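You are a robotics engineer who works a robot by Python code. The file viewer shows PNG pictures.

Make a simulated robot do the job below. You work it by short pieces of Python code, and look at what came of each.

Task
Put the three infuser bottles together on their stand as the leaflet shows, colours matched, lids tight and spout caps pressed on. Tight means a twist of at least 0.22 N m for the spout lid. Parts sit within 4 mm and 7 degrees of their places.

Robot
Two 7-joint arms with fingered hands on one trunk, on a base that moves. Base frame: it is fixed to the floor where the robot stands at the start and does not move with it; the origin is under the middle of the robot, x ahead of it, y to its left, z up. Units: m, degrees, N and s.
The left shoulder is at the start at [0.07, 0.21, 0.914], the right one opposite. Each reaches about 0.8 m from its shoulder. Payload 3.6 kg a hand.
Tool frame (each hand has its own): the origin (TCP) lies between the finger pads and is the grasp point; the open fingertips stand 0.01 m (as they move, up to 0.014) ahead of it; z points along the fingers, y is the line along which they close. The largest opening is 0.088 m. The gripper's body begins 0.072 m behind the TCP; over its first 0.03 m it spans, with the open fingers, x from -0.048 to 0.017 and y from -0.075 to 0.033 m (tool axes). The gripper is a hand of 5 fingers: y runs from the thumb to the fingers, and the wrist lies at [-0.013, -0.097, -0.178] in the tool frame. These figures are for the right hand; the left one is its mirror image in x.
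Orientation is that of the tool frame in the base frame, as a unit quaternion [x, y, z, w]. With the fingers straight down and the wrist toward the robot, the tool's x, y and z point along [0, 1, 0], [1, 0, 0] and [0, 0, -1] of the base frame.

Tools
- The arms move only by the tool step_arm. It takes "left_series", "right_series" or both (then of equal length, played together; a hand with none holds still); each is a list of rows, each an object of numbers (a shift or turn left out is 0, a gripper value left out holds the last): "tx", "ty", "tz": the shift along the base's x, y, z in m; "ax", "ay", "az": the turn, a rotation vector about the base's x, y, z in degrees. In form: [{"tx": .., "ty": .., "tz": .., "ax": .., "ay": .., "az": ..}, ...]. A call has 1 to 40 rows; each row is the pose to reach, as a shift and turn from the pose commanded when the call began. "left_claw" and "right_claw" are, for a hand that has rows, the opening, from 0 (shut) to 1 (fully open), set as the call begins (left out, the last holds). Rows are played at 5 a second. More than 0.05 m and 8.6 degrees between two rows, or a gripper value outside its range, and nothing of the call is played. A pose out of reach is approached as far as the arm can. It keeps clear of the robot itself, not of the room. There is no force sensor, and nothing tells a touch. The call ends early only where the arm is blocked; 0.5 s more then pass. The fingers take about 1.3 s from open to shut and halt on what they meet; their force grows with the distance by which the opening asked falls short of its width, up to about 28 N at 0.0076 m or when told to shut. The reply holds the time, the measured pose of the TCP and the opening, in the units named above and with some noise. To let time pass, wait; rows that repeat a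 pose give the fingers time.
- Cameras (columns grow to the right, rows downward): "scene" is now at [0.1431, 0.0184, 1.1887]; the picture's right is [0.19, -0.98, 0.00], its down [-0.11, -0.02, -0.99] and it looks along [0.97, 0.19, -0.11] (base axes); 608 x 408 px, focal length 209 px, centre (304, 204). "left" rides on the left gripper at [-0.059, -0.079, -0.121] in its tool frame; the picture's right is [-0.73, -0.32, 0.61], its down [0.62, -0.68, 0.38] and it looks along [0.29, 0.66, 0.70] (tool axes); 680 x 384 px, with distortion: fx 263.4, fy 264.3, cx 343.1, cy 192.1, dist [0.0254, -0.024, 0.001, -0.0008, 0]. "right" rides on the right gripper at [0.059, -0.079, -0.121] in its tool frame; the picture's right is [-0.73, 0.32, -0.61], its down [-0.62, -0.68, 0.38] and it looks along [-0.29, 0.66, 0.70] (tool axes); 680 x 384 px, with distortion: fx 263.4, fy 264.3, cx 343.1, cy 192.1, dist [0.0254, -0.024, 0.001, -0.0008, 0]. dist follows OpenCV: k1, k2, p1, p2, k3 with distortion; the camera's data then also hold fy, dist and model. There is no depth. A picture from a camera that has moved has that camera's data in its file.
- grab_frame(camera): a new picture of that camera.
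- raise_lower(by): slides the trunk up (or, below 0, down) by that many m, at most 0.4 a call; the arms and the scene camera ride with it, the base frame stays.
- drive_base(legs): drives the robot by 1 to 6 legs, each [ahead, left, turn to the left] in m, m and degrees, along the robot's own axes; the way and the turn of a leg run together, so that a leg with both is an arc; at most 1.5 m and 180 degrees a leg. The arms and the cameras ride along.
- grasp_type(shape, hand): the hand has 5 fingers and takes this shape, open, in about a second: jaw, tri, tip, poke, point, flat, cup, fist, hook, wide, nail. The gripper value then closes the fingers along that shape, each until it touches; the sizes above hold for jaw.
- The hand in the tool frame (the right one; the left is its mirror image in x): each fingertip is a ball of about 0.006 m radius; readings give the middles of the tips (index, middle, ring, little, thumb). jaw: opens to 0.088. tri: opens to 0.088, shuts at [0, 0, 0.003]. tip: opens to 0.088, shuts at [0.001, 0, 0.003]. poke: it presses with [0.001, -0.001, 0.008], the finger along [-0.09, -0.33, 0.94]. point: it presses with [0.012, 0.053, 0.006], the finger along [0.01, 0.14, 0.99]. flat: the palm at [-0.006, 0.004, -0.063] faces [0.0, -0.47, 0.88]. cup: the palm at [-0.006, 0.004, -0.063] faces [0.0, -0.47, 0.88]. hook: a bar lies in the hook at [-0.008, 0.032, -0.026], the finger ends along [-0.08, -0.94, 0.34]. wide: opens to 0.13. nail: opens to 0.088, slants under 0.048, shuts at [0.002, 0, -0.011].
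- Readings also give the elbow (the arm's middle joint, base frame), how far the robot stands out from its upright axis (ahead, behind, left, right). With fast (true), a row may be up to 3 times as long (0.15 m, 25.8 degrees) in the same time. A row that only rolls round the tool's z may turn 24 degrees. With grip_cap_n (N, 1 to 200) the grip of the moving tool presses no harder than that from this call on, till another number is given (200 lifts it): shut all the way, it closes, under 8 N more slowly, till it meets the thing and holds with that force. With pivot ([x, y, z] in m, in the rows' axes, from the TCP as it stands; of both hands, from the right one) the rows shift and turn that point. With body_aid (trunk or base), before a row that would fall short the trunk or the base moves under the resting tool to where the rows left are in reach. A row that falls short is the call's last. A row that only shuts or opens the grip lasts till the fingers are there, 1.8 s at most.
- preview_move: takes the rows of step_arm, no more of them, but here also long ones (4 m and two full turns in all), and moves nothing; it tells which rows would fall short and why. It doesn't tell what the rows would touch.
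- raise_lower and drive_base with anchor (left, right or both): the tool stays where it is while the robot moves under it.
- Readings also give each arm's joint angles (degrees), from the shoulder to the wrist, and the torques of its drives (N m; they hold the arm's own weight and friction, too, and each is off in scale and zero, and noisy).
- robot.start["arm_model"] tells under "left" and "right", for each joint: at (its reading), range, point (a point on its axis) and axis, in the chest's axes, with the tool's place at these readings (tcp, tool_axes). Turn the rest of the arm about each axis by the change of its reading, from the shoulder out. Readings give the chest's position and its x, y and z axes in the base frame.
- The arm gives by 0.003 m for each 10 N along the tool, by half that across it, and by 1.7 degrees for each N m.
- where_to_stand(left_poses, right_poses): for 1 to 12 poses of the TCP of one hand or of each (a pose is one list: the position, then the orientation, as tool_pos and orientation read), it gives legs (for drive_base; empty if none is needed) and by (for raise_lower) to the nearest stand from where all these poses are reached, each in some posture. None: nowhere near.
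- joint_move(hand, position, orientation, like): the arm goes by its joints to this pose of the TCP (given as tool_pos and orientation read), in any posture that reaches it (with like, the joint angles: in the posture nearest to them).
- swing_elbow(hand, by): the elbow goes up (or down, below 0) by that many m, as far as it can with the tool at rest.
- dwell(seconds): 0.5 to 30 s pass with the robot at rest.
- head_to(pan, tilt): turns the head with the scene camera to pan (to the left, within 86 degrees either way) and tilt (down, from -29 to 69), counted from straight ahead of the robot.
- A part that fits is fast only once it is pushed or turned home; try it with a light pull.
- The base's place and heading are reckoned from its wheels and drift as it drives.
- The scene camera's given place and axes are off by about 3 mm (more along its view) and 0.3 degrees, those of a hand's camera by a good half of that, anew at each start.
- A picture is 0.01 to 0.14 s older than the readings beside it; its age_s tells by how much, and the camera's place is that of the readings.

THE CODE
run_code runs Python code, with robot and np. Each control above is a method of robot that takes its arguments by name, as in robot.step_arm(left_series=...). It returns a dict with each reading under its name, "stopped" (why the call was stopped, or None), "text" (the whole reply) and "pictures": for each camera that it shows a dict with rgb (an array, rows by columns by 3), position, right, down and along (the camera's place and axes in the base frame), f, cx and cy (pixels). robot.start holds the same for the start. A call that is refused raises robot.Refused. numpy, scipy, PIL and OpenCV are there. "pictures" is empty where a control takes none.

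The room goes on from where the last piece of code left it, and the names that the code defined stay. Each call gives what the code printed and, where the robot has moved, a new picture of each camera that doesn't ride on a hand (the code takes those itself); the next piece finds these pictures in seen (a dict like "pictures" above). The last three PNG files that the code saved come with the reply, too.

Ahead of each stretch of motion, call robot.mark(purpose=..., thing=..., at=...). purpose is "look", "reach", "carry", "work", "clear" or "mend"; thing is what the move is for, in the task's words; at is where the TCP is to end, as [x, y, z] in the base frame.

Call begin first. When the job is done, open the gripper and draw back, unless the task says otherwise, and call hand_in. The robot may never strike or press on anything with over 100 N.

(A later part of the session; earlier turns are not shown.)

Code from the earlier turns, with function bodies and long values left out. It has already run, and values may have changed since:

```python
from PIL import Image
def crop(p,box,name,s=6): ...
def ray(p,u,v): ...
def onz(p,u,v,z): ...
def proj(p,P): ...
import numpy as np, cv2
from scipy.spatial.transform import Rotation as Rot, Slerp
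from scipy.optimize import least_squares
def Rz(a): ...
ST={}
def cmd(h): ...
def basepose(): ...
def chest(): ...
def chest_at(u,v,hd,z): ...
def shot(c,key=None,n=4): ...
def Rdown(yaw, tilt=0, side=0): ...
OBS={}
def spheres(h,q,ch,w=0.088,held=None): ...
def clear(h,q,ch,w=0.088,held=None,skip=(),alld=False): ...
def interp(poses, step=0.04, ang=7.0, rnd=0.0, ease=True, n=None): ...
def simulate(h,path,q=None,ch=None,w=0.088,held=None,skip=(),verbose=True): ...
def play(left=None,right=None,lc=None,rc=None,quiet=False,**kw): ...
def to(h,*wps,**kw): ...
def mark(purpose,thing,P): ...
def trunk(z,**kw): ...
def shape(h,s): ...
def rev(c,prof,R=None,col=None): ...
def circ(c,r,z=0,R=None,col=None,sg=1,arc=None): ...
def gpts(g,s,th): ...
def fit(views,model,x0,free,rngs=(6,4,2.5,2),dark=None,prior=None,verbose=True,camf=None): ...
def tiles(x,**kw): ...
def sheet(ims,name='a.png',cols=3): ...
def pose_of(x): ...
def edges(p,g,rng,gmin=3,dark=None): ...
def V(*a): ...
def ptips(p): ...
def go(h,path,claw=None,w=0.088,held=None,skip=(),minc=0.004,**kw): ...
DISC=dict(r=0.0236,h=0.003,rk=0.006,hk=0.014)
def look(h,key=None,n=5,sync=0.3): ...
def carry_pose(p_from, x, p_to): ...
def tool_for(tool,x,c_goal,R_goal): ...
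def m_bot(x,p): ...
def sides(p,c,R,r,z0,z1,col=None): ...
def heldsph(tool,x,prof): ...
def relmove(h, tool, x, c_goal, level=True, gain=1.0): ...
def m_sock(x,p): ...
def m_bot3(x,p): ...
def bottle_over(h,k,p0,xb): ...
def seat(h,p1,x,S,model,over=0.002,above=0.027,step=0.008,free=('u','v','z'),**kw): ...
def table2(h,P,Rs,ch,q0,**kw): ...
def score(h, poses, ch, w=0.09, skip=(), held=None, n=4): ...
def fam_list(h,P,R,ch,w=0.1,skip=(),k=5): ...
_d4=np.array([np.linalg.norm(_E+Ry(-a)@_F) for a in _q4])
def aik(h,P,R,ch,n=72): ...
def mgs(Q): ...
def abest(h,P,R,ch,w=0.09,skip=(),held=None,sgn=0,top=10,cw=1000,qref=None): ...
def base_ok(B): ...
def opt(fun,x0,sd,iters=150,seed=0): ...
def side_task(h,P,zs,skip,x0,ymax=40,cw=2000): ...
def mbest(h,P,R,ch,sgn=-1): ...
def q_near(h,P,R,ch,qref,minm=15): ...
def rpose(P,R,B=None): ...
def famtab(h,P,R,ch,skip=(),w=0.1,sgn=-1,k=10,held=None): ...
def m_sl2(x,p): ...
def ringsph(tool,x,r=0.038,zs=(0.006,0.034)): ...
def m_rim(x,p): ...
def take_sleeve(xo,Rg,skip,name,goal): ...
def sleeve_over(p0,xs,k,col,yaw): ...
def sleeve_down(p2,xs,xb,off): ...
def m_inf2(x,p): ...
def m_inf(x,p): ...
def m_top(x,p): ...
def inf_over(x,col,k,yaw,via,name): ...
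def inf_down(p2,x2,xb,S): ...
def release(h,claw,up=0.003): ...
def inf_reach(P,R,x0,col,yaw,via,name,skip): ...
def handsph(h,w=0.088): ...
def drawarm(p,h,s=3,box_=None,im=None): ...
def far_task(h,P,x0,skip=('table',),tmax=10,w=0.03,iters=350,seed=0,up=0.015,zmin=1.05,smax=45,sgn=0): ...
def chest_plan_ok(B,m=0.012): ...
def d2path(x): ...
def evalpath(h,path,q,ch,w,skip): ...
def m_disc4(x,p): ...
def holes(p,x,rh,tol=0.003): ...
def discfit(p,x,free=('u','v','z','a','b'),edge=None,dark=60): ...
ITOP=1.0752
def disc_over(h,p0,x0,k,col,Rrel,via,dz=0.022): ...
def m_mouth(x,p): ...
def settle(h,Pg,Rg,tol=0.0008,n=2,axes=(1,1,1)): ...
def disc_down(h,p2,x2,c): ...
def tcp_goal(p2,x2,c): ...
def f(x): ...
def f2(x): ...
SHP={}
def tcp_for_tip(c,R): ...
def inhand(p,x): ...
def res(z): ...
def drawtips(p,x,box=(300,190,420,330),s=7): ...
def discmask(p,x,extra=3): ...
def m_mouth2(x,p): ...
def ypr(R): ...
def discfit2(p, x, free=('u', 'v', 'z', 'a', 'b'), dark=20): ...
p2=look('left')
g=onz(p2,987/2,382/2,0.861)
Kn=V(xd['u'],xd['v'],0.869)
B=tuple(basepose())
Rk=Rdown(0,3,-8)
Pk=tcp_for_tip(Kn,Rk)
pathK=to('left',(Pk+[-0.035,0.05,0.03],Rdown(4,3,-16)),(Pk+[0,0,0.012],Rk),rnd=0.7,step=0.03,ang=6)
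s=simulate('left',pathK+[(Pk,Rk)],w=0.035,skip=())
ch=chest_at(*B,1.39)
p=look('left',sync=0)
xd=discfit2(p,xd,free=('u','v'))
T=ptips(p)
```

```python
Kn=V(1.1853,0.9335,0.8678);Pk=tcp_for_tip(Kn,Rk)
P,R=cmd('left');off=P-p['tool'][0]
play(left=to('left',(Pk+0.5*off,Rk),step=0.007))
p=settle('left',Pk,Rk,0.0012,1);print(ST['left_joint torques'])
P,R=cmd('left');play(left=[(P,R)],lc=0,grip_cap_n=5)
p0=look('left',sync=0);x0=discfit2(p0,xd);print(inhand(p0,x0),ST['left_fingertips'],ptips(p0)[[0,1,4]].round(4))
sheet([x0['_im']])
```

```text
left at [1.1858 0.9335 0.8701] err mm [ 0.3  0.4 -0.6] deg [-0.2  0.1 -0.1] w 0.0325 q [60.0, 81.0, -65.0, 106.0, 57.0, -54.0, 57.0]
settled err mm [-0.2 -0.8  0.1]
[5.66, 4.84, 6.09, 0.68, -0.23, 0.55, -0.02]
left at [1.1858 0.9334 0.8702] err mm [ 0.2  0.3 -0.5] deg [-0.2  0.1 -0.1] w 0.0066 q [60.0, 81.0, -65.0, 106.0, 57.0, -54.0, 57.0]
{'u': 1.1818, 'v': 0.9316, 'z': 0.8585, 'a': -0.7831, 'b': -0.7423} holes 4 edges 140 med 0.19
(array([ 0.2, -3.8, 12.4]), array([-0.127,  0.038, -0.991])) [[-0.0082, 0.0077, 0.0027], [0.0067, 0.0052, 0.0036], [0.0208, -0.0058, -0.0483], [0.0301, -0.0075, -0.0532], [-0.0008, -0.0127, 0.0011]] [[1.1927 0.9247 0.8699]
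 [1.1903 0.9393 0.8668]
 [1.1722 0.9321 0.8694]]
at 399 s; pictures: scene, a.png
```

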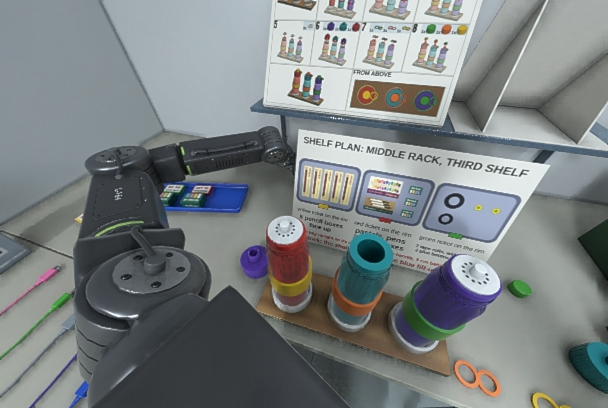

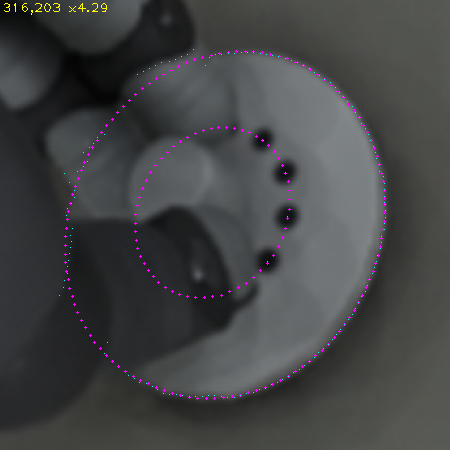

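```python
pH,xH=p0,x0;hb=heldsph(pH['tool'],xH,[(0.002,0.024)]);mark('carry','strainer for the teal bottle',V(0.828,0.7035,1.088))
P,R=cmd('left')
path=to('left',(P+[-0.002,0.002,0.014],R),(V(1.085,1.02,0.905),Rz(-20)@R),rnd=0.4,step=0.028,ang=6)
s=simulate('left',path,w=0.012,held=hb)
print([ (dz,clear('left',s['q'],chest_at(*B,1.09+dz),0.012,hb)) for dz in (0.05,0.1,0.15,0.2,0.25,0.3)])
go('left',path,w=0.012,held=hb,minc=0.01)
p2=look('left');x2=discfit2(p2,carry_pose(pH['tool'],xH,p2['tool']));print(inhand(p2,x2),ST['left_fingertips'])
sheet([x2['_im']])
```

```text
left n 7 ikerr 0.0000 jmargin (26, 6, 0) clear [(0.025, 'board', 'cam', 1), (0.027, 'table', 'held', 0), (0.028, 'shelf', 'wrist', 0), (0.036, 'tray', 'held', 6)] q [59.0, 108.0, -70.0, 114.0, 96.0, -37.0, 10.0]
[(0.05, (0.053, 'shelf', 'palm')), (0.1, (0.016, 'shelf', 'palm')), (0.15, (0.003, 'shelf', 'curl')), (0.2, (0.025, 'shelf', 'fing')), (0.25, (0.047, 'shelf', 'held')), (0.3, (0.084, 'shelf', 'held'))]
left n 7 ikerr 0.0000 jmargin (26, 6, 0) clear [(0.025, 'board', 'cam', 1), (0.027, 'table', 'held', 0), (0.028, 'shelf', 'wrist', 0), (0.036, 'tray', 'held', 6)] q [59.0, 108.0, -70.0, 114.0, 96.0, -37.0, 10.0]
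left at [1.0864 1.0214 0.9045] err mm [ 1.4  1.4 -0.5] deg [ 0.  -0.1 -0. ] w 0.0055 q [61.0, 108.0, -71.0, 115.0, 96.0, -38.0, 10.0]
{'u': 1.0824, 'v': 1.0204, 'z': 0.8933, 'a': -2.4939, 'b': 0.5473} holes 4 edges 149 med 0.20
(array([-1.3, -4.1, 10.8]), array([-0.093,  0.049, -0.994])) [[-0.0067, 0.007, 0.0026], [0.0067, 0.0052, 0.0036], [0.0209, -0.0045, -0.0533], [0.0308, -0.0049, -0.0578], [-0.0015, -0.0122, 0.0021]]
at 401 s; pictures: scene, a.png
```

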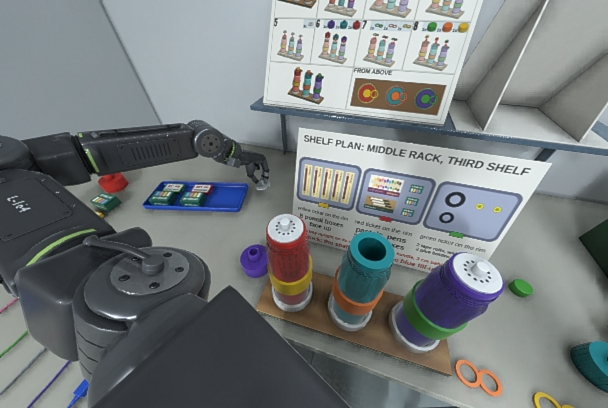

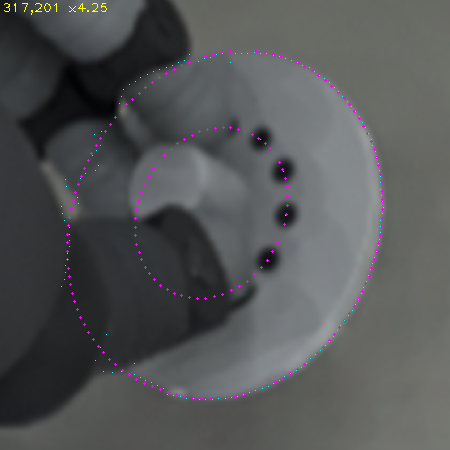

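```python
pH,xH=p2,x2;P,R=cmd('left')
path=to('left',(V(1.04,1.025,0.925),Rz(-12)@R),step=0.028,ang=6)
s=simulate('left',path,w=0.012,held=hb)
cl=[clear('left',s['q'],chest_at(*B,1.09+dz),0.012,hb) for dz in np.arange(0,0.31,0.025)];print(min(cl))
assert min(cl)[0]>0.025
S=V(0.8291,0.7034,1.0745)
Pe,Re=tool_for(pH['tool'],xH,S+[0,0,0.0135],Rz(-105));print(ypr(Re),Pe)
ch=chest_at(*B,1.39);Pv=Pe+[0.0,0.0,0.02]
path2=interp([(V(1.04,1.025,1.225),Rz(-12)@R),(V(0.93,0.86,1.185),Rz(35)@Re),(Pe+[0.012,0.02,0.04],Rz(5)@Re),(Pv,Re)],rnd=1.0,step=0.033,ang=7)
s2=simulate('left',path2,q=s['q'],ch=ch,w=0.012,held=hb,skip=('tbot',))
assert s2['clear']>0.02 and s2['margin']>8
go('left',path,w=0.012,held=hb);trunk(1.39)
p3=look('left');x3=discfit2(p3,carry_pose(pH['tool'],xH,p3['tool']));print(inhand(p3,x3),ST['left_width'])
sheet([x3['_im']])
```

```text
left n 4 ikerr 0.0000 jmargin (32, 2, 3) clear [(0.034, 'tray', 'held', 1), (0.054, 'table', 'held', 0), (0.072, 'rbot', 'upper', 0), (0.087, 'shelf', 'wrist', 0)] q [67.0, 115.0, -74.0, 117.0, 113.0, -43.0, -13.0]
(0.041, 'shelf', 'curl')
[-125.1    2.8   -5.4] [0.82897517 0.69913318 1.09885635]
left n 16 ikerr 0.0000 jmargin (15, 4, 11) clear [(0.04, 'rbot', 'held', 12), (0.058, 'pbot', 'held', 15), (0.089, 'board', 'held', 5), (0.094, 'CHEST', 'cam', 15)] q [65.0, 57.0, -86.0, 135.0, 94.0, -55.0, -33.0]
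left n 4 ikerr 0.0000 jmargin (32, 2, 3) clear [(0.034, 'tray', 'held', 1), (0.054, 'table', 'held', 0), (0.072, 'rbot', 'upper', 0), (0.087, 'shelf', 'wrist', 0)] q [67.0, 115.0, -74.0, 117.0, 113.0, -43.0, -13.0]
left at [1.0402 1.0252 0.9247] err mm [ 0.2  0.2 -0.3] deg [0.2 0.3 0.2] w 0.0054 q [66.0, 115.0, -74.0, 118.0, 113.0, -43.0, -13.0]
chest z 1.3881
{'u': 1.0346, 'v': 1.0222, 'z': 1.2157, 'a': -7.3677, 'b': 4.4648} holes 5 edges 154 med 0.26
(array([-2. , -3.5, 12.8]), array([ 0.009,  0.046, -0.999])) 0.0061
at 407 s; pictures: scene, a.png
```

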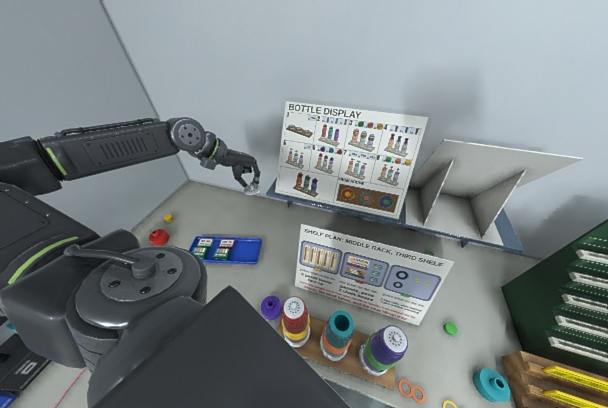

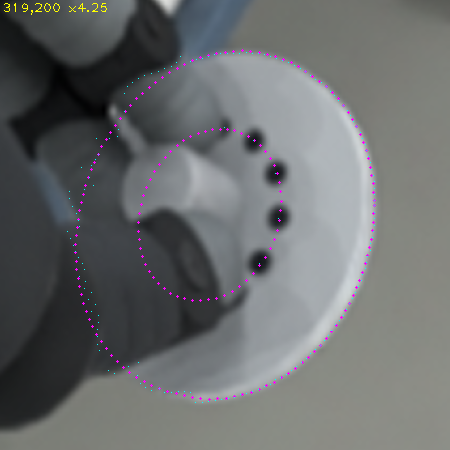

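```python
pH,xH=p3,x3
def level_tool(p,x,c_goal,yaw):
    # tool pose with heading 'yaw' that holds x level at c_goal
    c,Rs=pose_of(x);M=Rot.align_vectors([[0,0,1]],[Rs[:,2]])[0].as_matrix();M=Rz(yaw-ypr(M@p['tool'][1])[0])@M
    return np.array(c_goal,float)+M@(p['tool'][0]-c),M@p['tool'][1]
Pe,Re=level_tool(pH,xH,S+[0,0,0.0135],-128);print(ypr(Re),Pe)
path2=to('left',(V(0.93,0.86,1.18),Rz(38)@Re),(Pe+[0.012,0.02,0.032],Rz(5)@Re),(Pe+[0,0,0.006],Re),rnd=1.0,step=0.035,ang=7.5)
go('left',path2,w=0.012,held=hb,skip=('tbot',))
p4=look('left',sync=0);x4=discfit2(p4,carry_pose(pH['tool'],xH,p4['tool']));print(inhand(p4,x4),ST['left_width'])
q=dict(p4);q['mask']=discmask(p4,x4,2)
xt=fit([q],m_mouth2,dict(u=0.8291,v=0.7034,z=1.0745,rf=0.027,rm=0.0175,col='teal'),['u','v'],rngs=(3,2,1.5))
pS3=shot('scene',n=6);x4s=discfit2(pS3,x4,free=('u','v'))
sheet([x4['_im']]+tiles(xt,size=450)+[x4s['_im']])
```

```text
[-128.     2.7    0.5] [0.82875992 0.69999253 1.10093048]
left n 15 ikerr 0.0000 jmargin (13, 4, 11) clear [(0.036, 'rbot', 'held', 11), (0.056, 'pbot', 'fing', 14), (0.087, 'board', 'held', 5), (0.09, 'CHEST', 'cam', 14)] q [64.0, 58.0, -87.0, 136.0, 89.0, -53.0, -37.0]
left at [0.8274 0.7    1.1071] err mm [-1.3  0.   0.2] deg [-0.2 -0.1 -0.2] w 0.0045 q [66.0, 58.0, -89.0, 137.0, 88.0, -51.0, -36.0]
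{'u': 0.8272, 'v': 0.7056, 'z': 1.098, 'a': -1.6292, 'b': -0.8617} holes 5 edges 148 med 0.25
(array([-2.5, -4.5, 10.2]), array([-0.018,  0.038, -0.999])) 0.0045
{'u': 0.8278, 'v': 0.7043} sd [0.0001, 0.0001] n [32] med px 0.09
{'u': 0.8249, 'v': 0.702} holes 4 edges 49 med 0.42
at 410 s; pictures: scene, a.png
```

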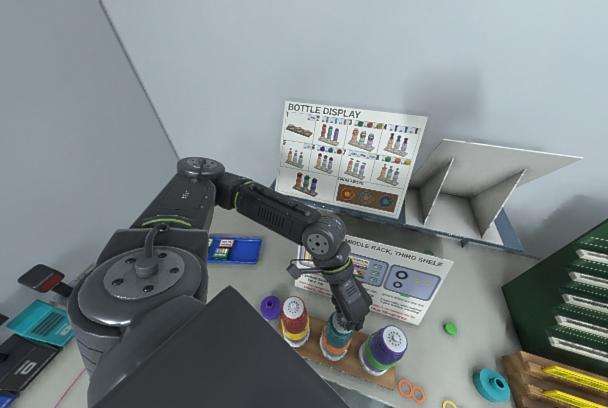

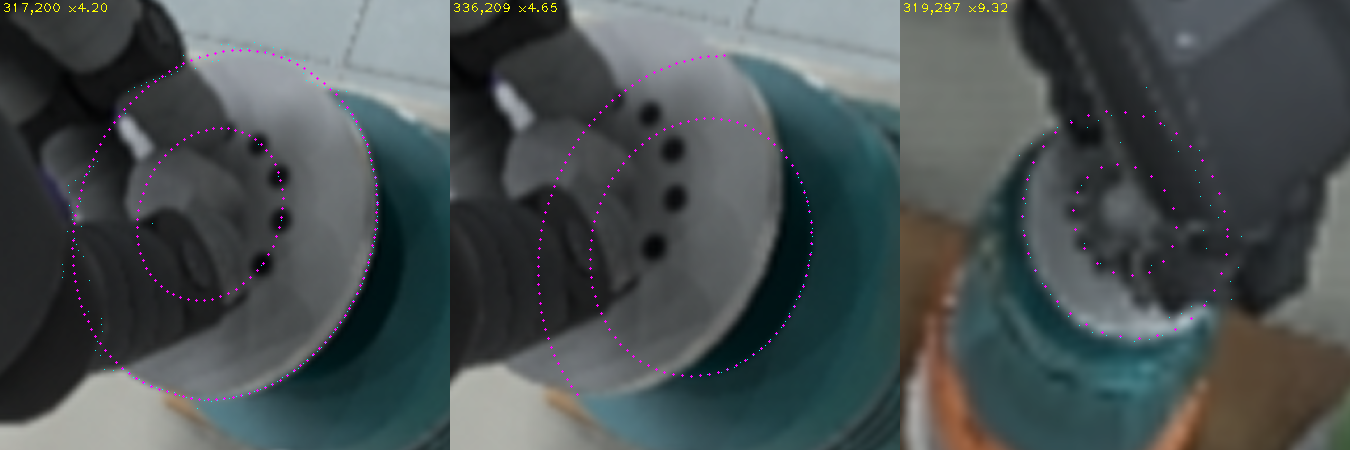

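```python
x4.update(u=0.8269,v=0.7036,z=1.096)
P,R=cmd('left');d=V(0.0009,0.0007,0)
mark('carry','strainer for the teal bottle',P-[0,0,0.022])
play(left=[(P+d-[0,0,z],R) for z in (0.006,0.0105)])
p5=settle('left',p4['tool'][0]+d-[0,0,0.0105],R,0.0008,1,axes=(1,1,0));print(ST['left_joint torques'])
P,R=cmd('left');play(left=[(P-[0,0,z],R) for z in (0.004,0.008,0.0115)]);print(ST['left_joint torques'])
p6=look('left',sync=0);x6=discfit2(p6,carry_pose(p4['tool'],x4,p6['tool']));print(inhand(p6,x6),ST['left_width'])
sheet([x6['_im']])
```

```text
left at [0.8281 0.7006 1.096 ] err mm [-1.6 -0.1 -0.4] deg [-0.3  0.  -0.1] w 0.0045 q [64.0, 58.0, -90.0, 136.0, 87.0, -50.0, -38.0]
settled err mm [ 0.2  0.4 -1.8]
[5.92, 1.28, 4.16, 1.92, 0.18, 0.57, 0.02]
left at [0.8285 0.6986 1.0913] err mm [-1.2 -2.   6.4] deg [-0.6 -0.2 -0.2] w 0.0053 q [64.0, 58.0, -90.0, 135.0, 87.0, -50.0, -38.0]
[3.78, 2.63, 1.02, -0.75, -0.54, -0.74, -0.15]
{'u': 0.8288, 'v': 0.7037, 'z': 1.0795, 'a': 1.0728, 'b': 2.7949} holes 6 edges 145 med 0.45
(array([-1.8, -4.1, 12. ]), array([ 0.068,  0.037, -0.997])) 0.0053
at 412 s; pictures: scene, a.png
```

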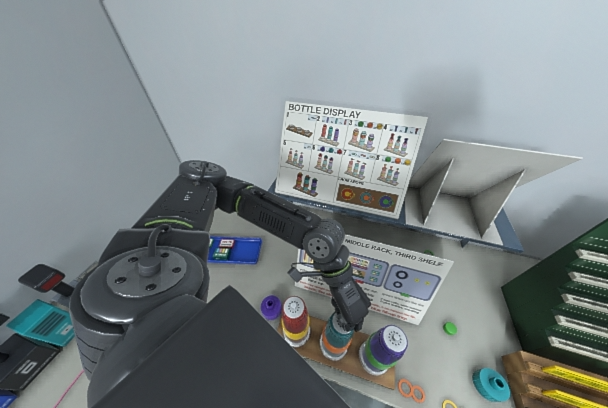

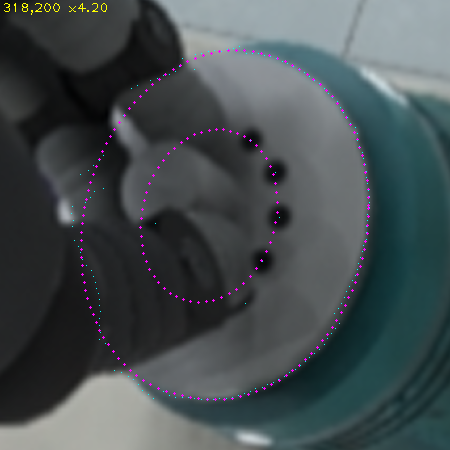

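```python
P,R=cmd('left');play(left=[(P+[0,0,0.0065],R)]);print(ST['left_joint torques'])
p7=look('left',sync=0);x7=discfit2(p7,carry_pose(p6['tool'],x6,p7['tool']));print(inhand(p7,x7),ST['left_width'])
def m_fl(x,p):
    c=V(x['u'],x['v'],x['z']);return [circ(c,x['rf'],0,None,None,1,None)]
q=dict(p7);q['mask']=discmask(p7,x7,1);q['mask'][:,:345]=False
xt=fit([q],m_fl,dict(u=0.8278,v=0.7043,z=1.0745,rf=0.027),['u','v'],rngs=(2.5,2,1.5))
pS3=shot('scene',n=6);x7s=discfit2(pS3,x7,free=('u','v'))
im=drawtips(p7,x7,box=(310,190,430,320));Image.fromarray(im).save('b.png')
sheet([x7['_im']]+tiles(xt,size=450)+[x7s['_im']])
```

```text
left at [0.8285 0.699  1.0937] err mm [-1.1 -1.7  2.3] deg [-0.4 -0.2 -0.1] w 0.0045 q [64.0, 58.0, -90.0, 135.0, 87.0, -50.0, -38.0]
[5.79, 2.28, 3.45, 2.04, 0.01, 0.3, -0.01]
{'u': 0.8308, 'v': 0.705, 'z': 1.0813, 'a': -1.5111, 'b': 0.759} holes 4 edges 148 med 0.43
(array([-1.9, -4. , 11.4]), array([ 0.011,  0.022, -1.   ])) 0.0045
{'u': 0.8296, 'v': 0.7048} sd [0.0001, 0.0001] n [92] med px 0.31
{'u': 0.8275, 'v': 0.7004} holes 3 edges 47 med 0.25
at 413 s; pictures: scene, b.png, a.png
```

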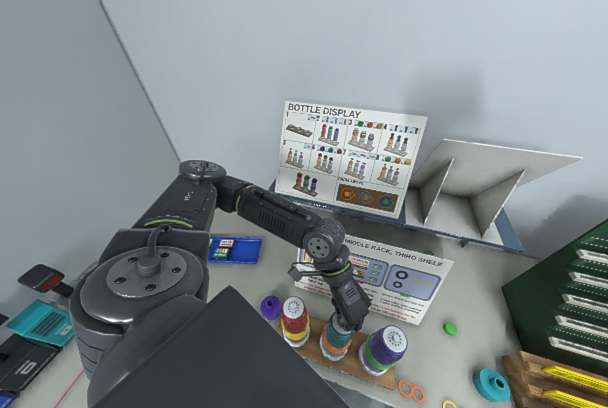

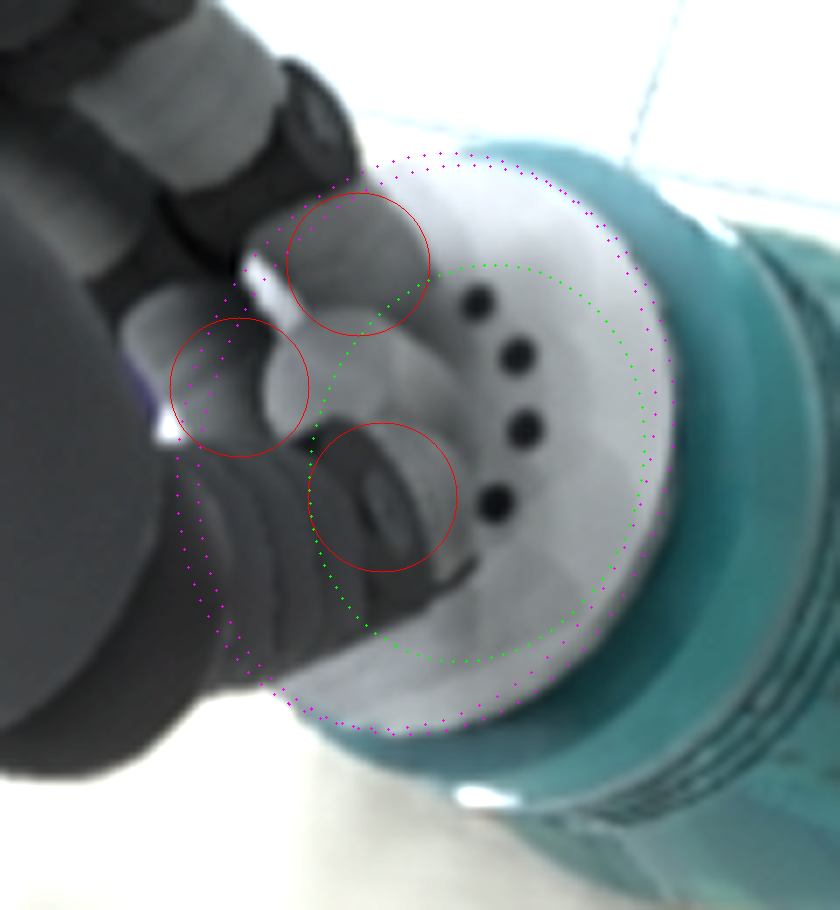

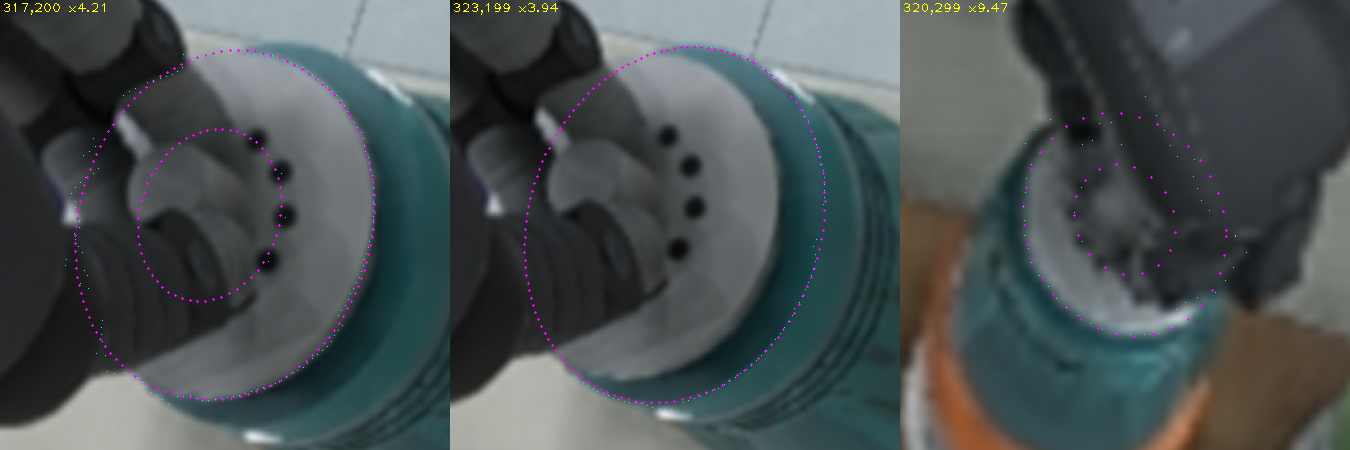

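```python
def m_dk(x,p):
    c,R=pose_of(x);return [circ(c,x['r'],0,R,None,1,80),circ(c,x['r'],x['h'],R,None,1,-100)]
q=dict(p7);m=np.zeros(p7['rgb'].shape[:2],bool);m[205:232,365:420]=True;m[232:300,375:420]=True;m[286:300,352:380]=True;q['mask']=m
g=cv2.cvtColor(p7['rgb'],cv2.COLOR_RGB2GRAY).astype(float)
H=[]
for (x_,y_) in ((478,303),(518,356),(524,429),(496,503)):
    u0,v0=310+x_/7,190+y_/7;yy,xx=np.mgrid[int(v0)-3:int(v0)+4,int(u0)-3:int(u0)+4];w=np.clip(np.percentile(g[yy,xx],60)*0.8-g[yy,xx],0,None);H.append(((xx*w).sum()/w.sum()+0.5,(yy*w).sum()/w.sum()+0.5))
H=np.array(H);print(H)
def jointfit(x,zfix=None,usescene=False):
    x=dict({k:v for k,v in x.items() if k[0]!='_'})
    for rng in (3,2,1.5):
        c,R=pose_of(x);gs=[rev(c,[(x['r'],0),(x['r'],x['h'])],R)];E=[edges(q,g_,rng) for g_ in gs]
        P0=[(lambda o,d:o+d*((c+R[:,2]*x['h']-o)@R[:,2])/(d@R[:,2]))(*ray(p7,*uv)) for uv in H];an=np.unwrap([np.arctan2(*(R.T@(q_-c))[[1,0]]) for q_ in P0]);k=np.round((an-an[0])/(np.pi/6))
        def res(z):
            y=dict(x,u=z[0],v=z[1],z=z[2],a=z[3],b=z[4]);c,R=pose_of(y);a=z[5]+k*np.pi/6
            e1=(proj(p7,c+np.c_[y['rh']*np.cos(a),y['rh']*np.sin(a),a*0+y['h']]@R.T)-H).ravel()*3
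            s,th,uv,n=E[0];e2=((proj(p7,gpts(rev(c,[(y['r'],0),(y['r'],y['h'])],R),s,th))-uv)*n).sum(1)
            return np.r_[e1,e2,0 if zfix is None else (z[2]-zfix)/1e-5]
        r=least_squares(res,[x['u'],x['v'],x['z'],x['a'],x['b'],an[0]],x_scale=[.001,.001,.001,1,1,.02],loss='soft_l1',f_scale=0.5);x.update(zip('uvzab',r.x))
    print(np.round(r.x[:5],4),'rms',np.sqrt((r.fun**2).mean()).round(3),len(E[0][0]));return x
for zf in (None,1.078,1.080,1.082): xj=jointfit(x7,zf); 
xj=jointfit(x7)
Image.fromarray(drawtips(p7,xj,box=(310,190,430,320))).save('b.png')
qq=dict(p7);qq['mask']=discmask(p7,xj,1);qq['mask'][:,:355]=False
for zf in (1.0735,1.0752):xt=fit([qq],m_fl,dict(u=0.8296,v=0.7048,z=zf,rf=0.027),['u','v'],rngs=(2,1.5))
xt=fit([qq],m_fl,dict(u=0.8296,v=0.7048,z=zf,rf=0.027),['u','v','z'],rngs=(2,1.5))
crop(pS3,(315,295,375,355),'a.png',14)
```

```text
[[378.09442724 233.59597523]
 [383.93949289 241.00720323]
 [385.02220249 251.53918086]
 [380.87582157 262.03722659]]
[0.8307 0.7051 1.0806 0.9914 1.5102] rms 0.71 98
[0.8304 0.7039 1.078  2.2192 3.4419] rms 0.699 98
[0.8306 0.7048 1.08   1.0949 2.0474] rms 0.669 98
[ 0.8309  0.7057  1.082   0.2528 -0.1377] rms 0.811 98
[0.8307 0.7051 1.0806 0.9914 1.5102] rms 0.71 98
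{'u': 0.8294, 'v': 0.7043} sd [0.0001, 0.0001] n [92] med px 0.41
{'u': 0.8296, 'v': 0.7052} sd [0.0001, 0.0001] n [95] med px 0.22
{'u': 0.8297, 'v': 0.7057, 'z': 1.0763} sd [0.0001, 0.0002, 0.0003] n [96] med px 0.13
at 413 s; pictures: b.png, a.png
```

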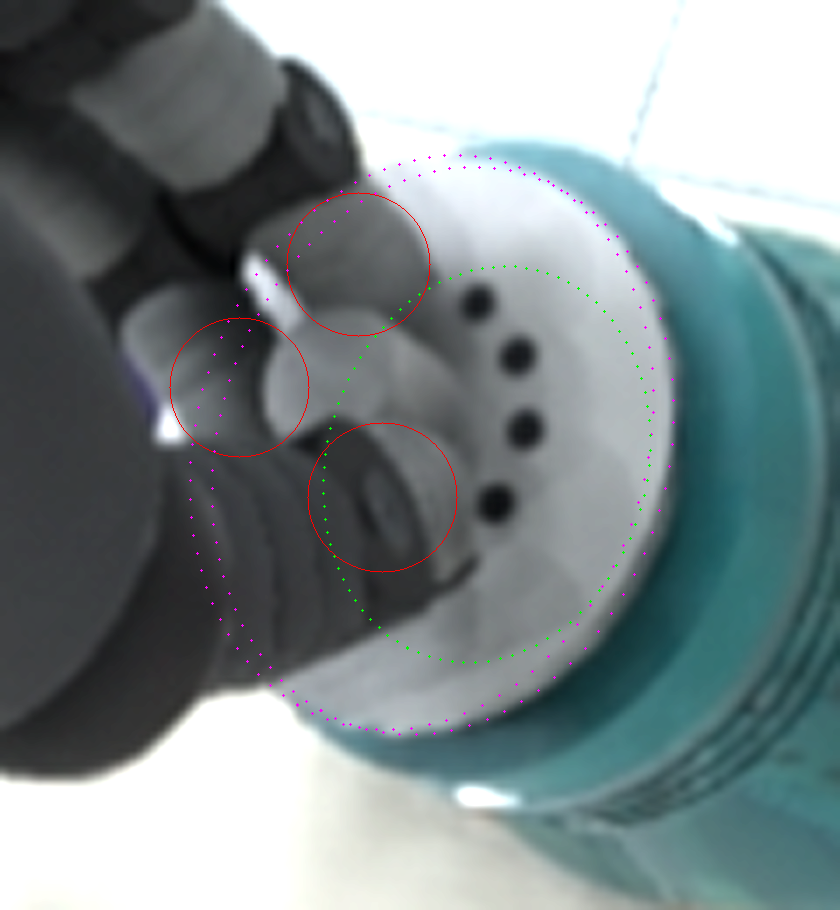

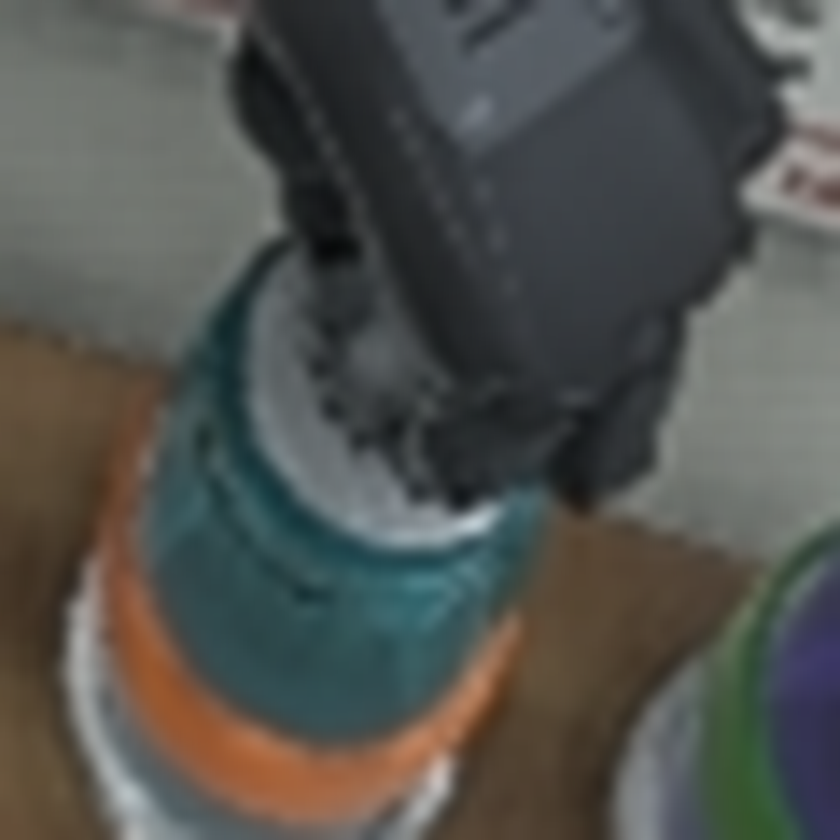

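```python
P,R=cmd('left');d=V(-0.0011,0.0018,0)
play(left=[(P+d+[0,0,0.002],R),(P+d,R),(P+d-[0,0,0.002],R),(P+d-[0,0,0.0035],R)]);print(ST['left_joint torques'])
p8=look('left',sync=0);x8=discfit2(p8,carry_pose(p7['tool'],xj,p8['tool']));print(inhand(p8,x8),ST['left_width'],(p8['tool'][0]-p7['tool'][0]).round(4))
Image.fromarray(drawtips(p8,x8,box=(310,190,430,320))).save('b.png')
```

```text
left at [0.8284 0.701  1.0901] err mm [-0.2 -1.4  2.2] deg [-0.3 -0.1 -0.1] w 0.0045 q [63.0, 58.0, -90.0, 135.0, 87.0, -50.0, -38.0]
[5.9, 1.25, 4.25, 2.71, 0.19, 0.52, 0.03]
{'u': 0.8291, 'v': 0.7062, 'z': 1.0768, 'a': -1.9818, 'b': 0.986} holes 5 edges 153 med 0.30
(array([-2.1, -3.3, 11.9]), array([ 0.006,  0.013, -1.   ])) 0.0045 [-0.001   0.0015 -0.004 ]
at 414 s; pictures: scene, b.png
```

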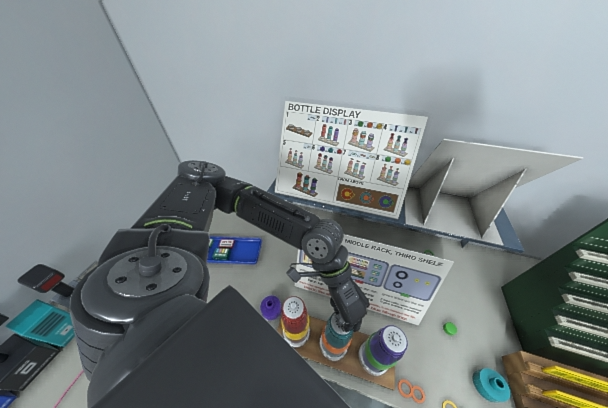

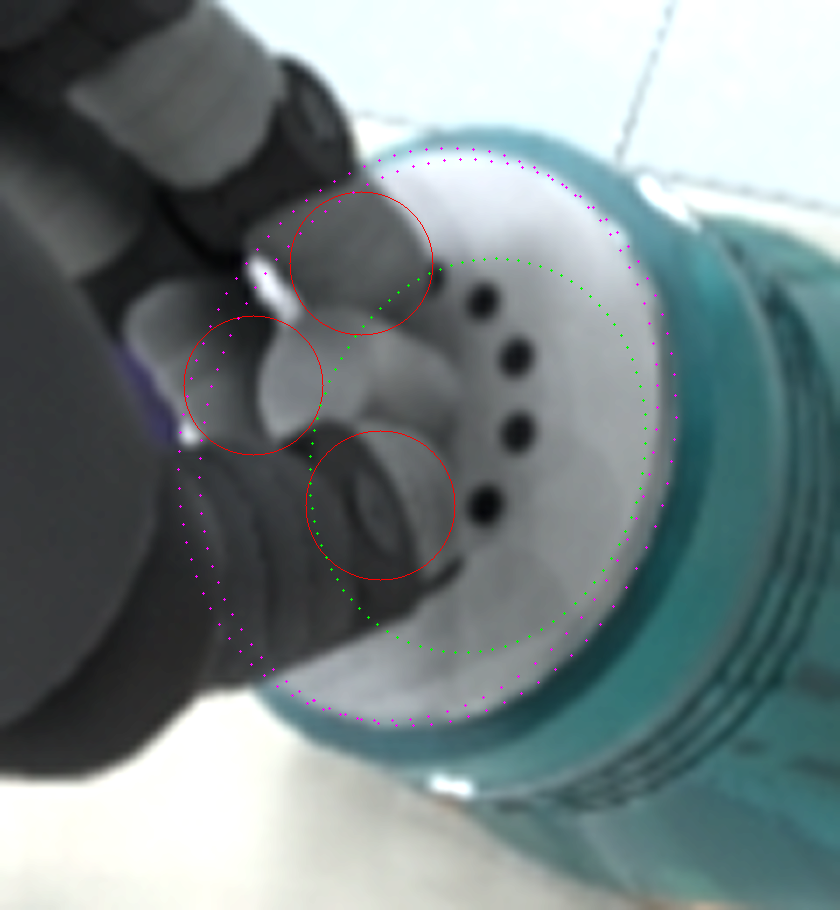

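```python
P,R=cmd('left');mark('clear','strainer on the teal bottle',P+[0,0,0.04])
play(left=[(P-[0,0,0.0008],R)],quiet=True);play(left=[(P-[0,0,0.0008],R)],lc=0.3)
p9=look('left',sync=0);x9=discfit2(p9,x8)
xt=fit([dict(p9,mask=discmask(p9,x9,1)&(np.arange(680)[None]>355))],m_fl,dict(u=0.8296,v=0.7055,z=1.076,rf=0.027),['u','v','z'],rngs=(2,1.5))
sheet([x9['_im']]+tiles(xt,size=450))
```

```text
left at [0.8285 0.7027 1.0898] err mm [-0.1  0.2  2.7] deg [-0.3  0.  -0.2] w 0.0315 q [63.0, 58.0, -90.0, 136.0, 86.0, -50.0, -38.0]
{'u': 0.8276, 'v': 0.7108, 'z': 1.08, 'a': 12.2011, 'b': 0.2477} holes 3 edges 117 med 0.95
{'u': 0.83, 'v': 0.7112, 'z': 1.0856} sd [0.0001, 0.0004, 0.0007] n [75] med px 0.87
at 416 s; pictures: scene, a.png
```

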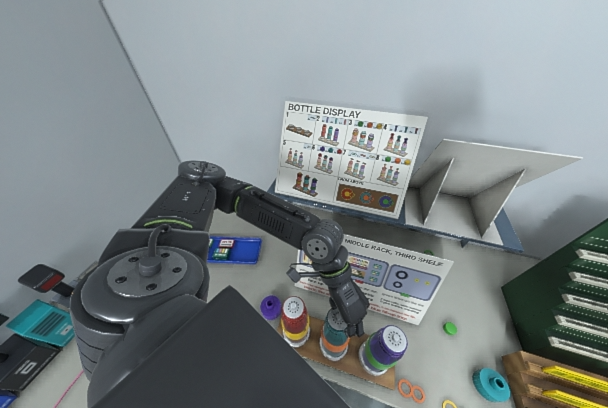

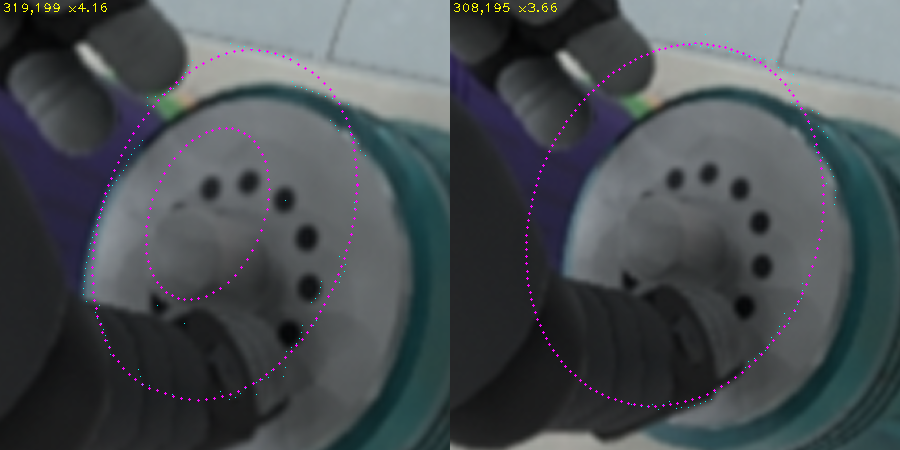

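```python
P,R=cmd('left');print(ST['left_fingertips'])
play(left=[(P+V(0,-0.002,0.003),R),(P+V(0,-0.004,0.007),R),(P+V(0,-0.004,0.014),R),(P+V(0,-0.002,0.028),R)])
p9=look('left',sync=0);x9=discfit2(p9,dict(x8,a=0,b=0,z=1.076))
xt=fit([dict(p9,mask=discmask(p9,x9,1)&(np.arange(680)[None]>355))],m_fl,dict(u=x9['u'],v=x9['v'],z=1.076,rf=0.027),['u','v','z'],rngs=(2,1.5))
sheet([x9['_im']]+tiles(xt,size=450));Image.fromarray(p9['rgb']).resize((1360,768),Image.BICUBIC).save('b.png')
```

```text
[[-0.0085, 0.019, 0.0038], [0.0072, 0.0191, 0.0024], [0.0218, -0.0064, -0.0466], [0.031, -0.0071, -0.0519], [-0.0004, -0.0266, 0.0038]]
left at [0.8283 0.6995 1.1155] err mm [-0.2 -1.   0.4] deg [-0.4 -0.1 -0.1] w 0.0264 q [66.0, 58.0, -88.0, 138.0, 89.0, -52.0, -36.0]
{'u': 0.8277, 'v': 0.7062, 'z': 1.0781, 'a': 2.402, 'b': -2.2939} holes 8 edges 149 med 0.20
{'u': 0.8277, 'v': 0.7053, 'z': 1.0751} sd [0.0001, 0.0002, 0.0005] n [110] med px 0.20
at 417 s; pictures: scene, a.png, b.png
```

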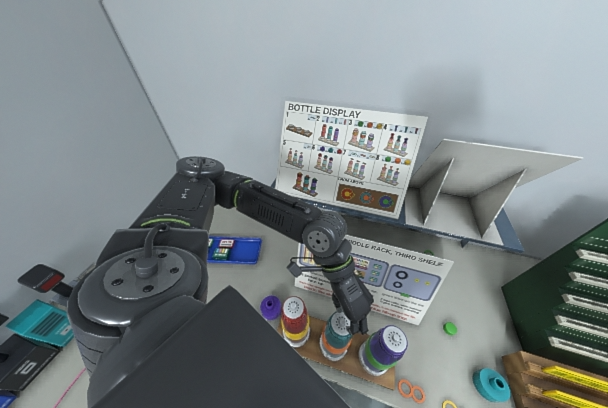

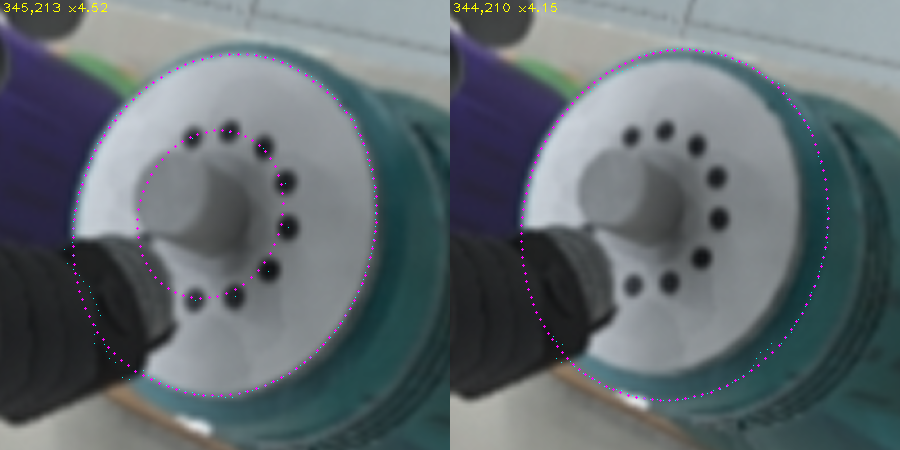

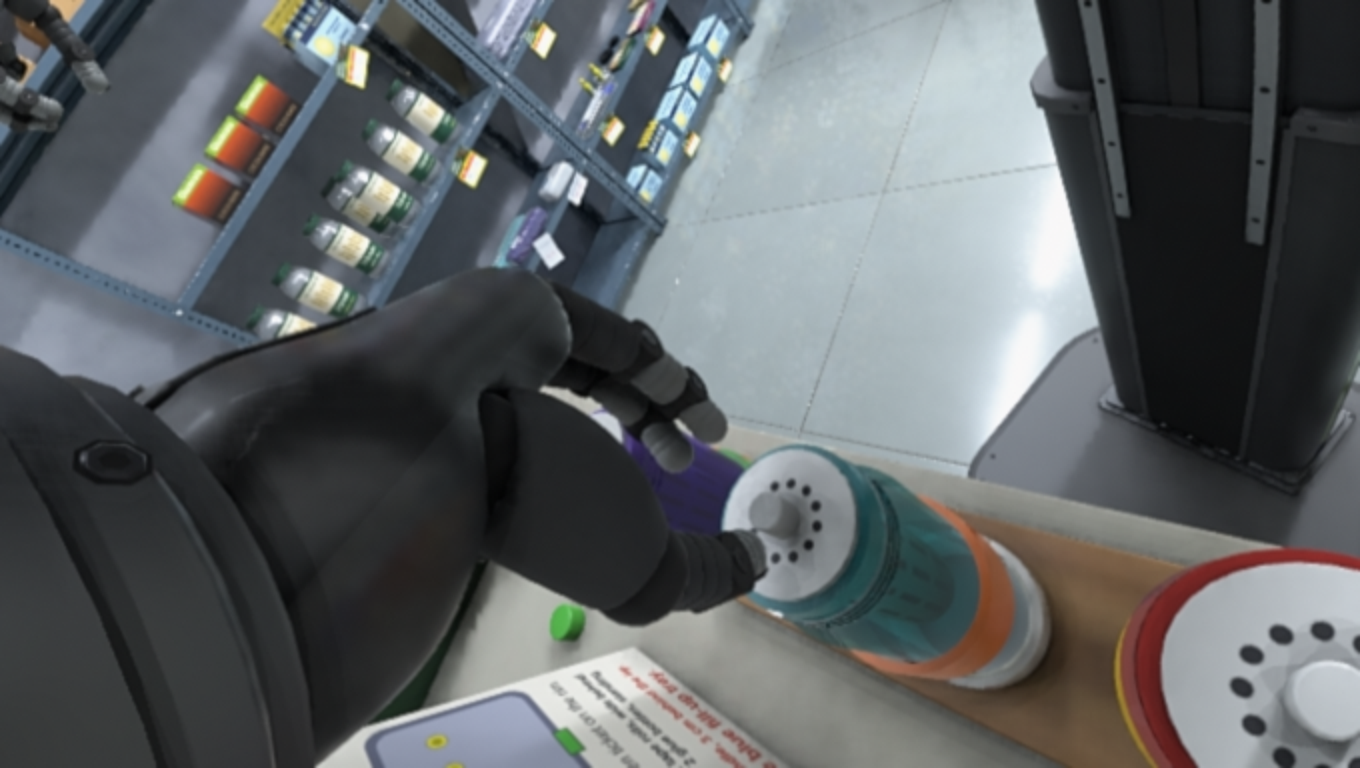

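```python
q=dict(p9);m=np.ones(p9['rgb'].shape[:2],bool);m[262:310,300:386]=False;q['mask']=m
xa=discfit2(q,x9);xb=discfit2(q,dict(x9,a=0,b=0),free=('u','v','z'))
def knobim(p,x,box,s=9):
    im=cv2.resize(p['rgb'][box[1]:box[3],box[0]:box[2]],None,fx=s,fy=s,interpolation=cv2.INTER_CUBIC).copy();im=np.clip(im*1.5,0,255).astype(np.uint8)
    c,R=pose_of(x);a=np.linspace(0,6.28,70)
    for r_,z_,col in ((x['r'],0,(0,255,0)),(x['r'],x['h'],(255,0,255)),(x['rk'],x['hk'],(255,0,0)),(x['rk'],x['h'],(0,0,255))):
        for q_ in (proj(p,c+np.c_[r_*np.cos(a),r_*np.sin(a),a*0+z_]@R.T)-box[:2])*s: cv2.circle(im,(int(q_[0]),int(q_[1])),1,col,-1)
    return im
Image.fromarray(np.hstack([knobim(p9,xa,(355,215,445,315),7),knobim(p9,xb,(355,215,445,315),7)])).save('a.png')
pS3=shot('scene',n=10);crop(pS3,(270,285,410,365),'b.png',9)
```

```text
{'u': 0.8277, 'v': 0.7062, 'z': 1.0783, 'a': 2.5047, 'b': -2.2607} holes 8 edges 117 med 0.15
{'u': 0.8274, 'v': 0.7044, 'z': 1.0752} holes 8 edges 117 med 0.34
at 417 s; pictures: a.png, b.png
```

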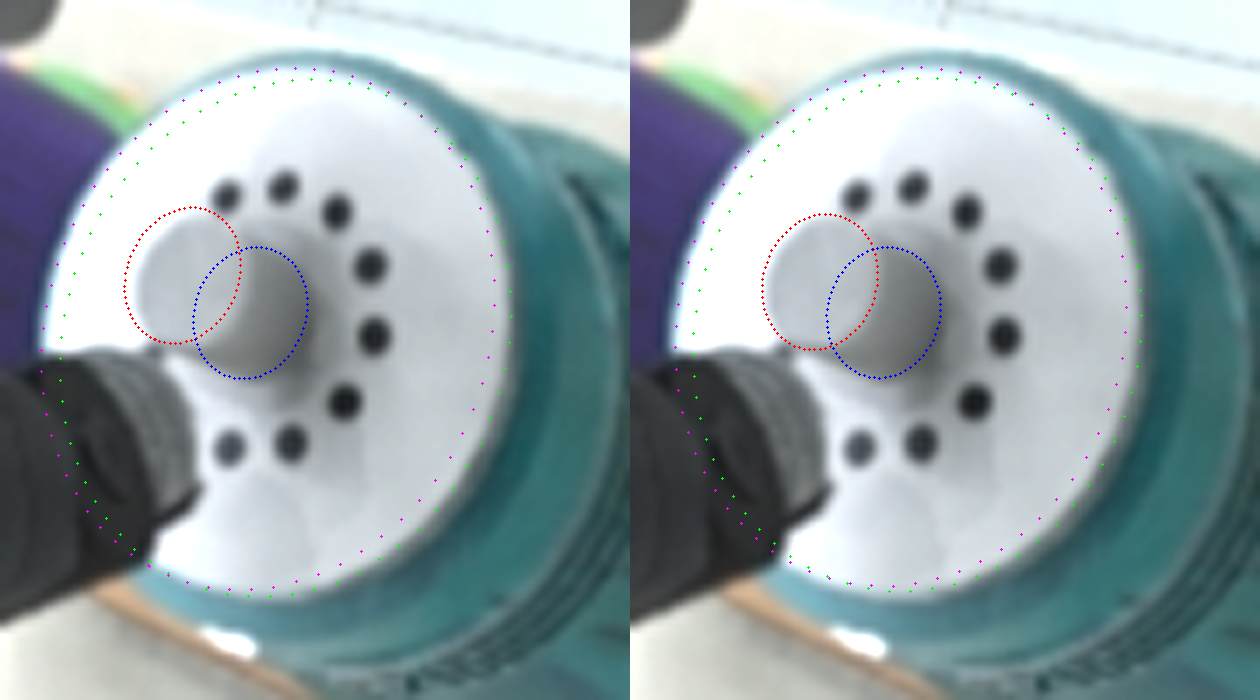

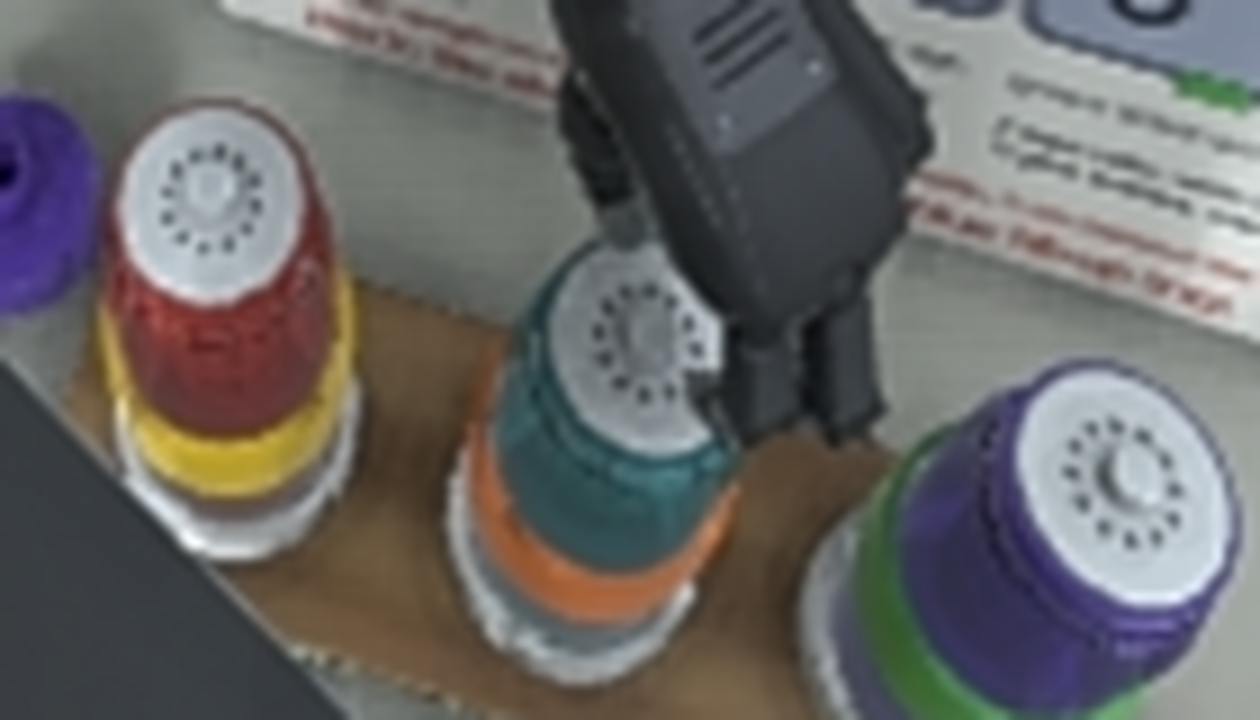

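```python
OBS['tbot']=('c',np.array([0.828,0.704]),0.033,0.86,1.09)
print('reach',_d4[0],_d4[-1])
BOT=dict(red=V(0.8222,0.8188),teal=V(0.828,0.704),purple=V(0.8335,0.5885));KEY=dict(red='r',teal='t',purple='p')
other={'left':'right','right':'left'}
def pairclear(qa,qb,ch,ha='left',wa=0.08,wb=0.066):
    A,NA=spheres(ha,qa,ch,wa);B_,NB=spheres(other[ha],qb,ch,wb)
    D=np.linalg.norm(A[:,None,:3]-B_[None,:,:3],axis=2)-A[:,None,3]-B_[None,:,3];i,j=np.unravel_index(D.argmin(),D.shape);return round(D[i,j],3),NA[i],NB[j]
SHP.update(left='tri',right='tri')
# yaw range of the screwing hand (best posture per yaw)
for B in [(0.25,0.70,0,1.39),(0.30,0.70,0,1.39),(0.35,0.70,0,1.39),(0.40,0.70,0,1.39),(0.35,0.60,0,1.39),(0.35,0.80,0,1.39),(0.35,0.70,0,1.3)]:
    ch=chest_at(*B)
    print(B,[int(mbest('left',V(0.828,0.704,1.08),Rdown(y),ch)[0]) if isinstance(mbest('left',V(0.828,0.704,1.08),Rdown(y),ch),tuple) else int(mbest('left',V(0.828,0.704,1.08),Rdown(y),ch)) for y in range(75,-196,-15)])
print(list(range(75,-196,-15)))
```

```text
reach 0.60079362264849 0.2114712323657419
(0.25, 0.7, 0, 1.39) [-1, -1, -1, -1, 14, 25, 31, 36, 41, 44, 39, 29, 19, -1, -1, -1, -1, -1, -1]
(0.3, 0.7, 0, 1.39) [-1, -1, -1, -1, 12, 21, 27, 34, 39, 44, 43, 36, 27, 17, 1, -1, -1, -1, -1]
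(0.35, 0.7, 0, 1.39) [-1, -1, -1, -1, 6, 17, 22, 29, 37, 42, 43, 39, 33, 24, 16, 6, -1, -1, -1]
(0.4, 0.7, 0, 1.39) [-1, -1, -1, -1, -1, 12, 18, 24, 32, 38, 42, 42, 38, 30, 23, 16, 6, -1, -1]
(0.35, 0.6, 0, 1.39) [-1, 2, 7, 10, 12, 18, 25, 34, 40, 42, 42, 36, 29, 21, 14, 9, 4, -1, -1]
(0.35, 0.8, 0, 1.39) [-1, -1, -1, -1, -1, -1, 7, 26, 36, 40, 43, 41, 34, -1, -1, -1, -1, -1, -1]
(0.35, 0.7, 0, 1.3) [-1, -1, -1, -1, 9, 20, 24, 29, 35, 39, 39, 37, 28, 20, 12, 3, -1, -1, -1]
[75, 60, 45, 30, 15, 0, -15, -30, -45, -60, -75, -90, -105, -120, -135, -150, -165, -180, -195]
at 417 s; pictures: none, as the robot has not moved
```

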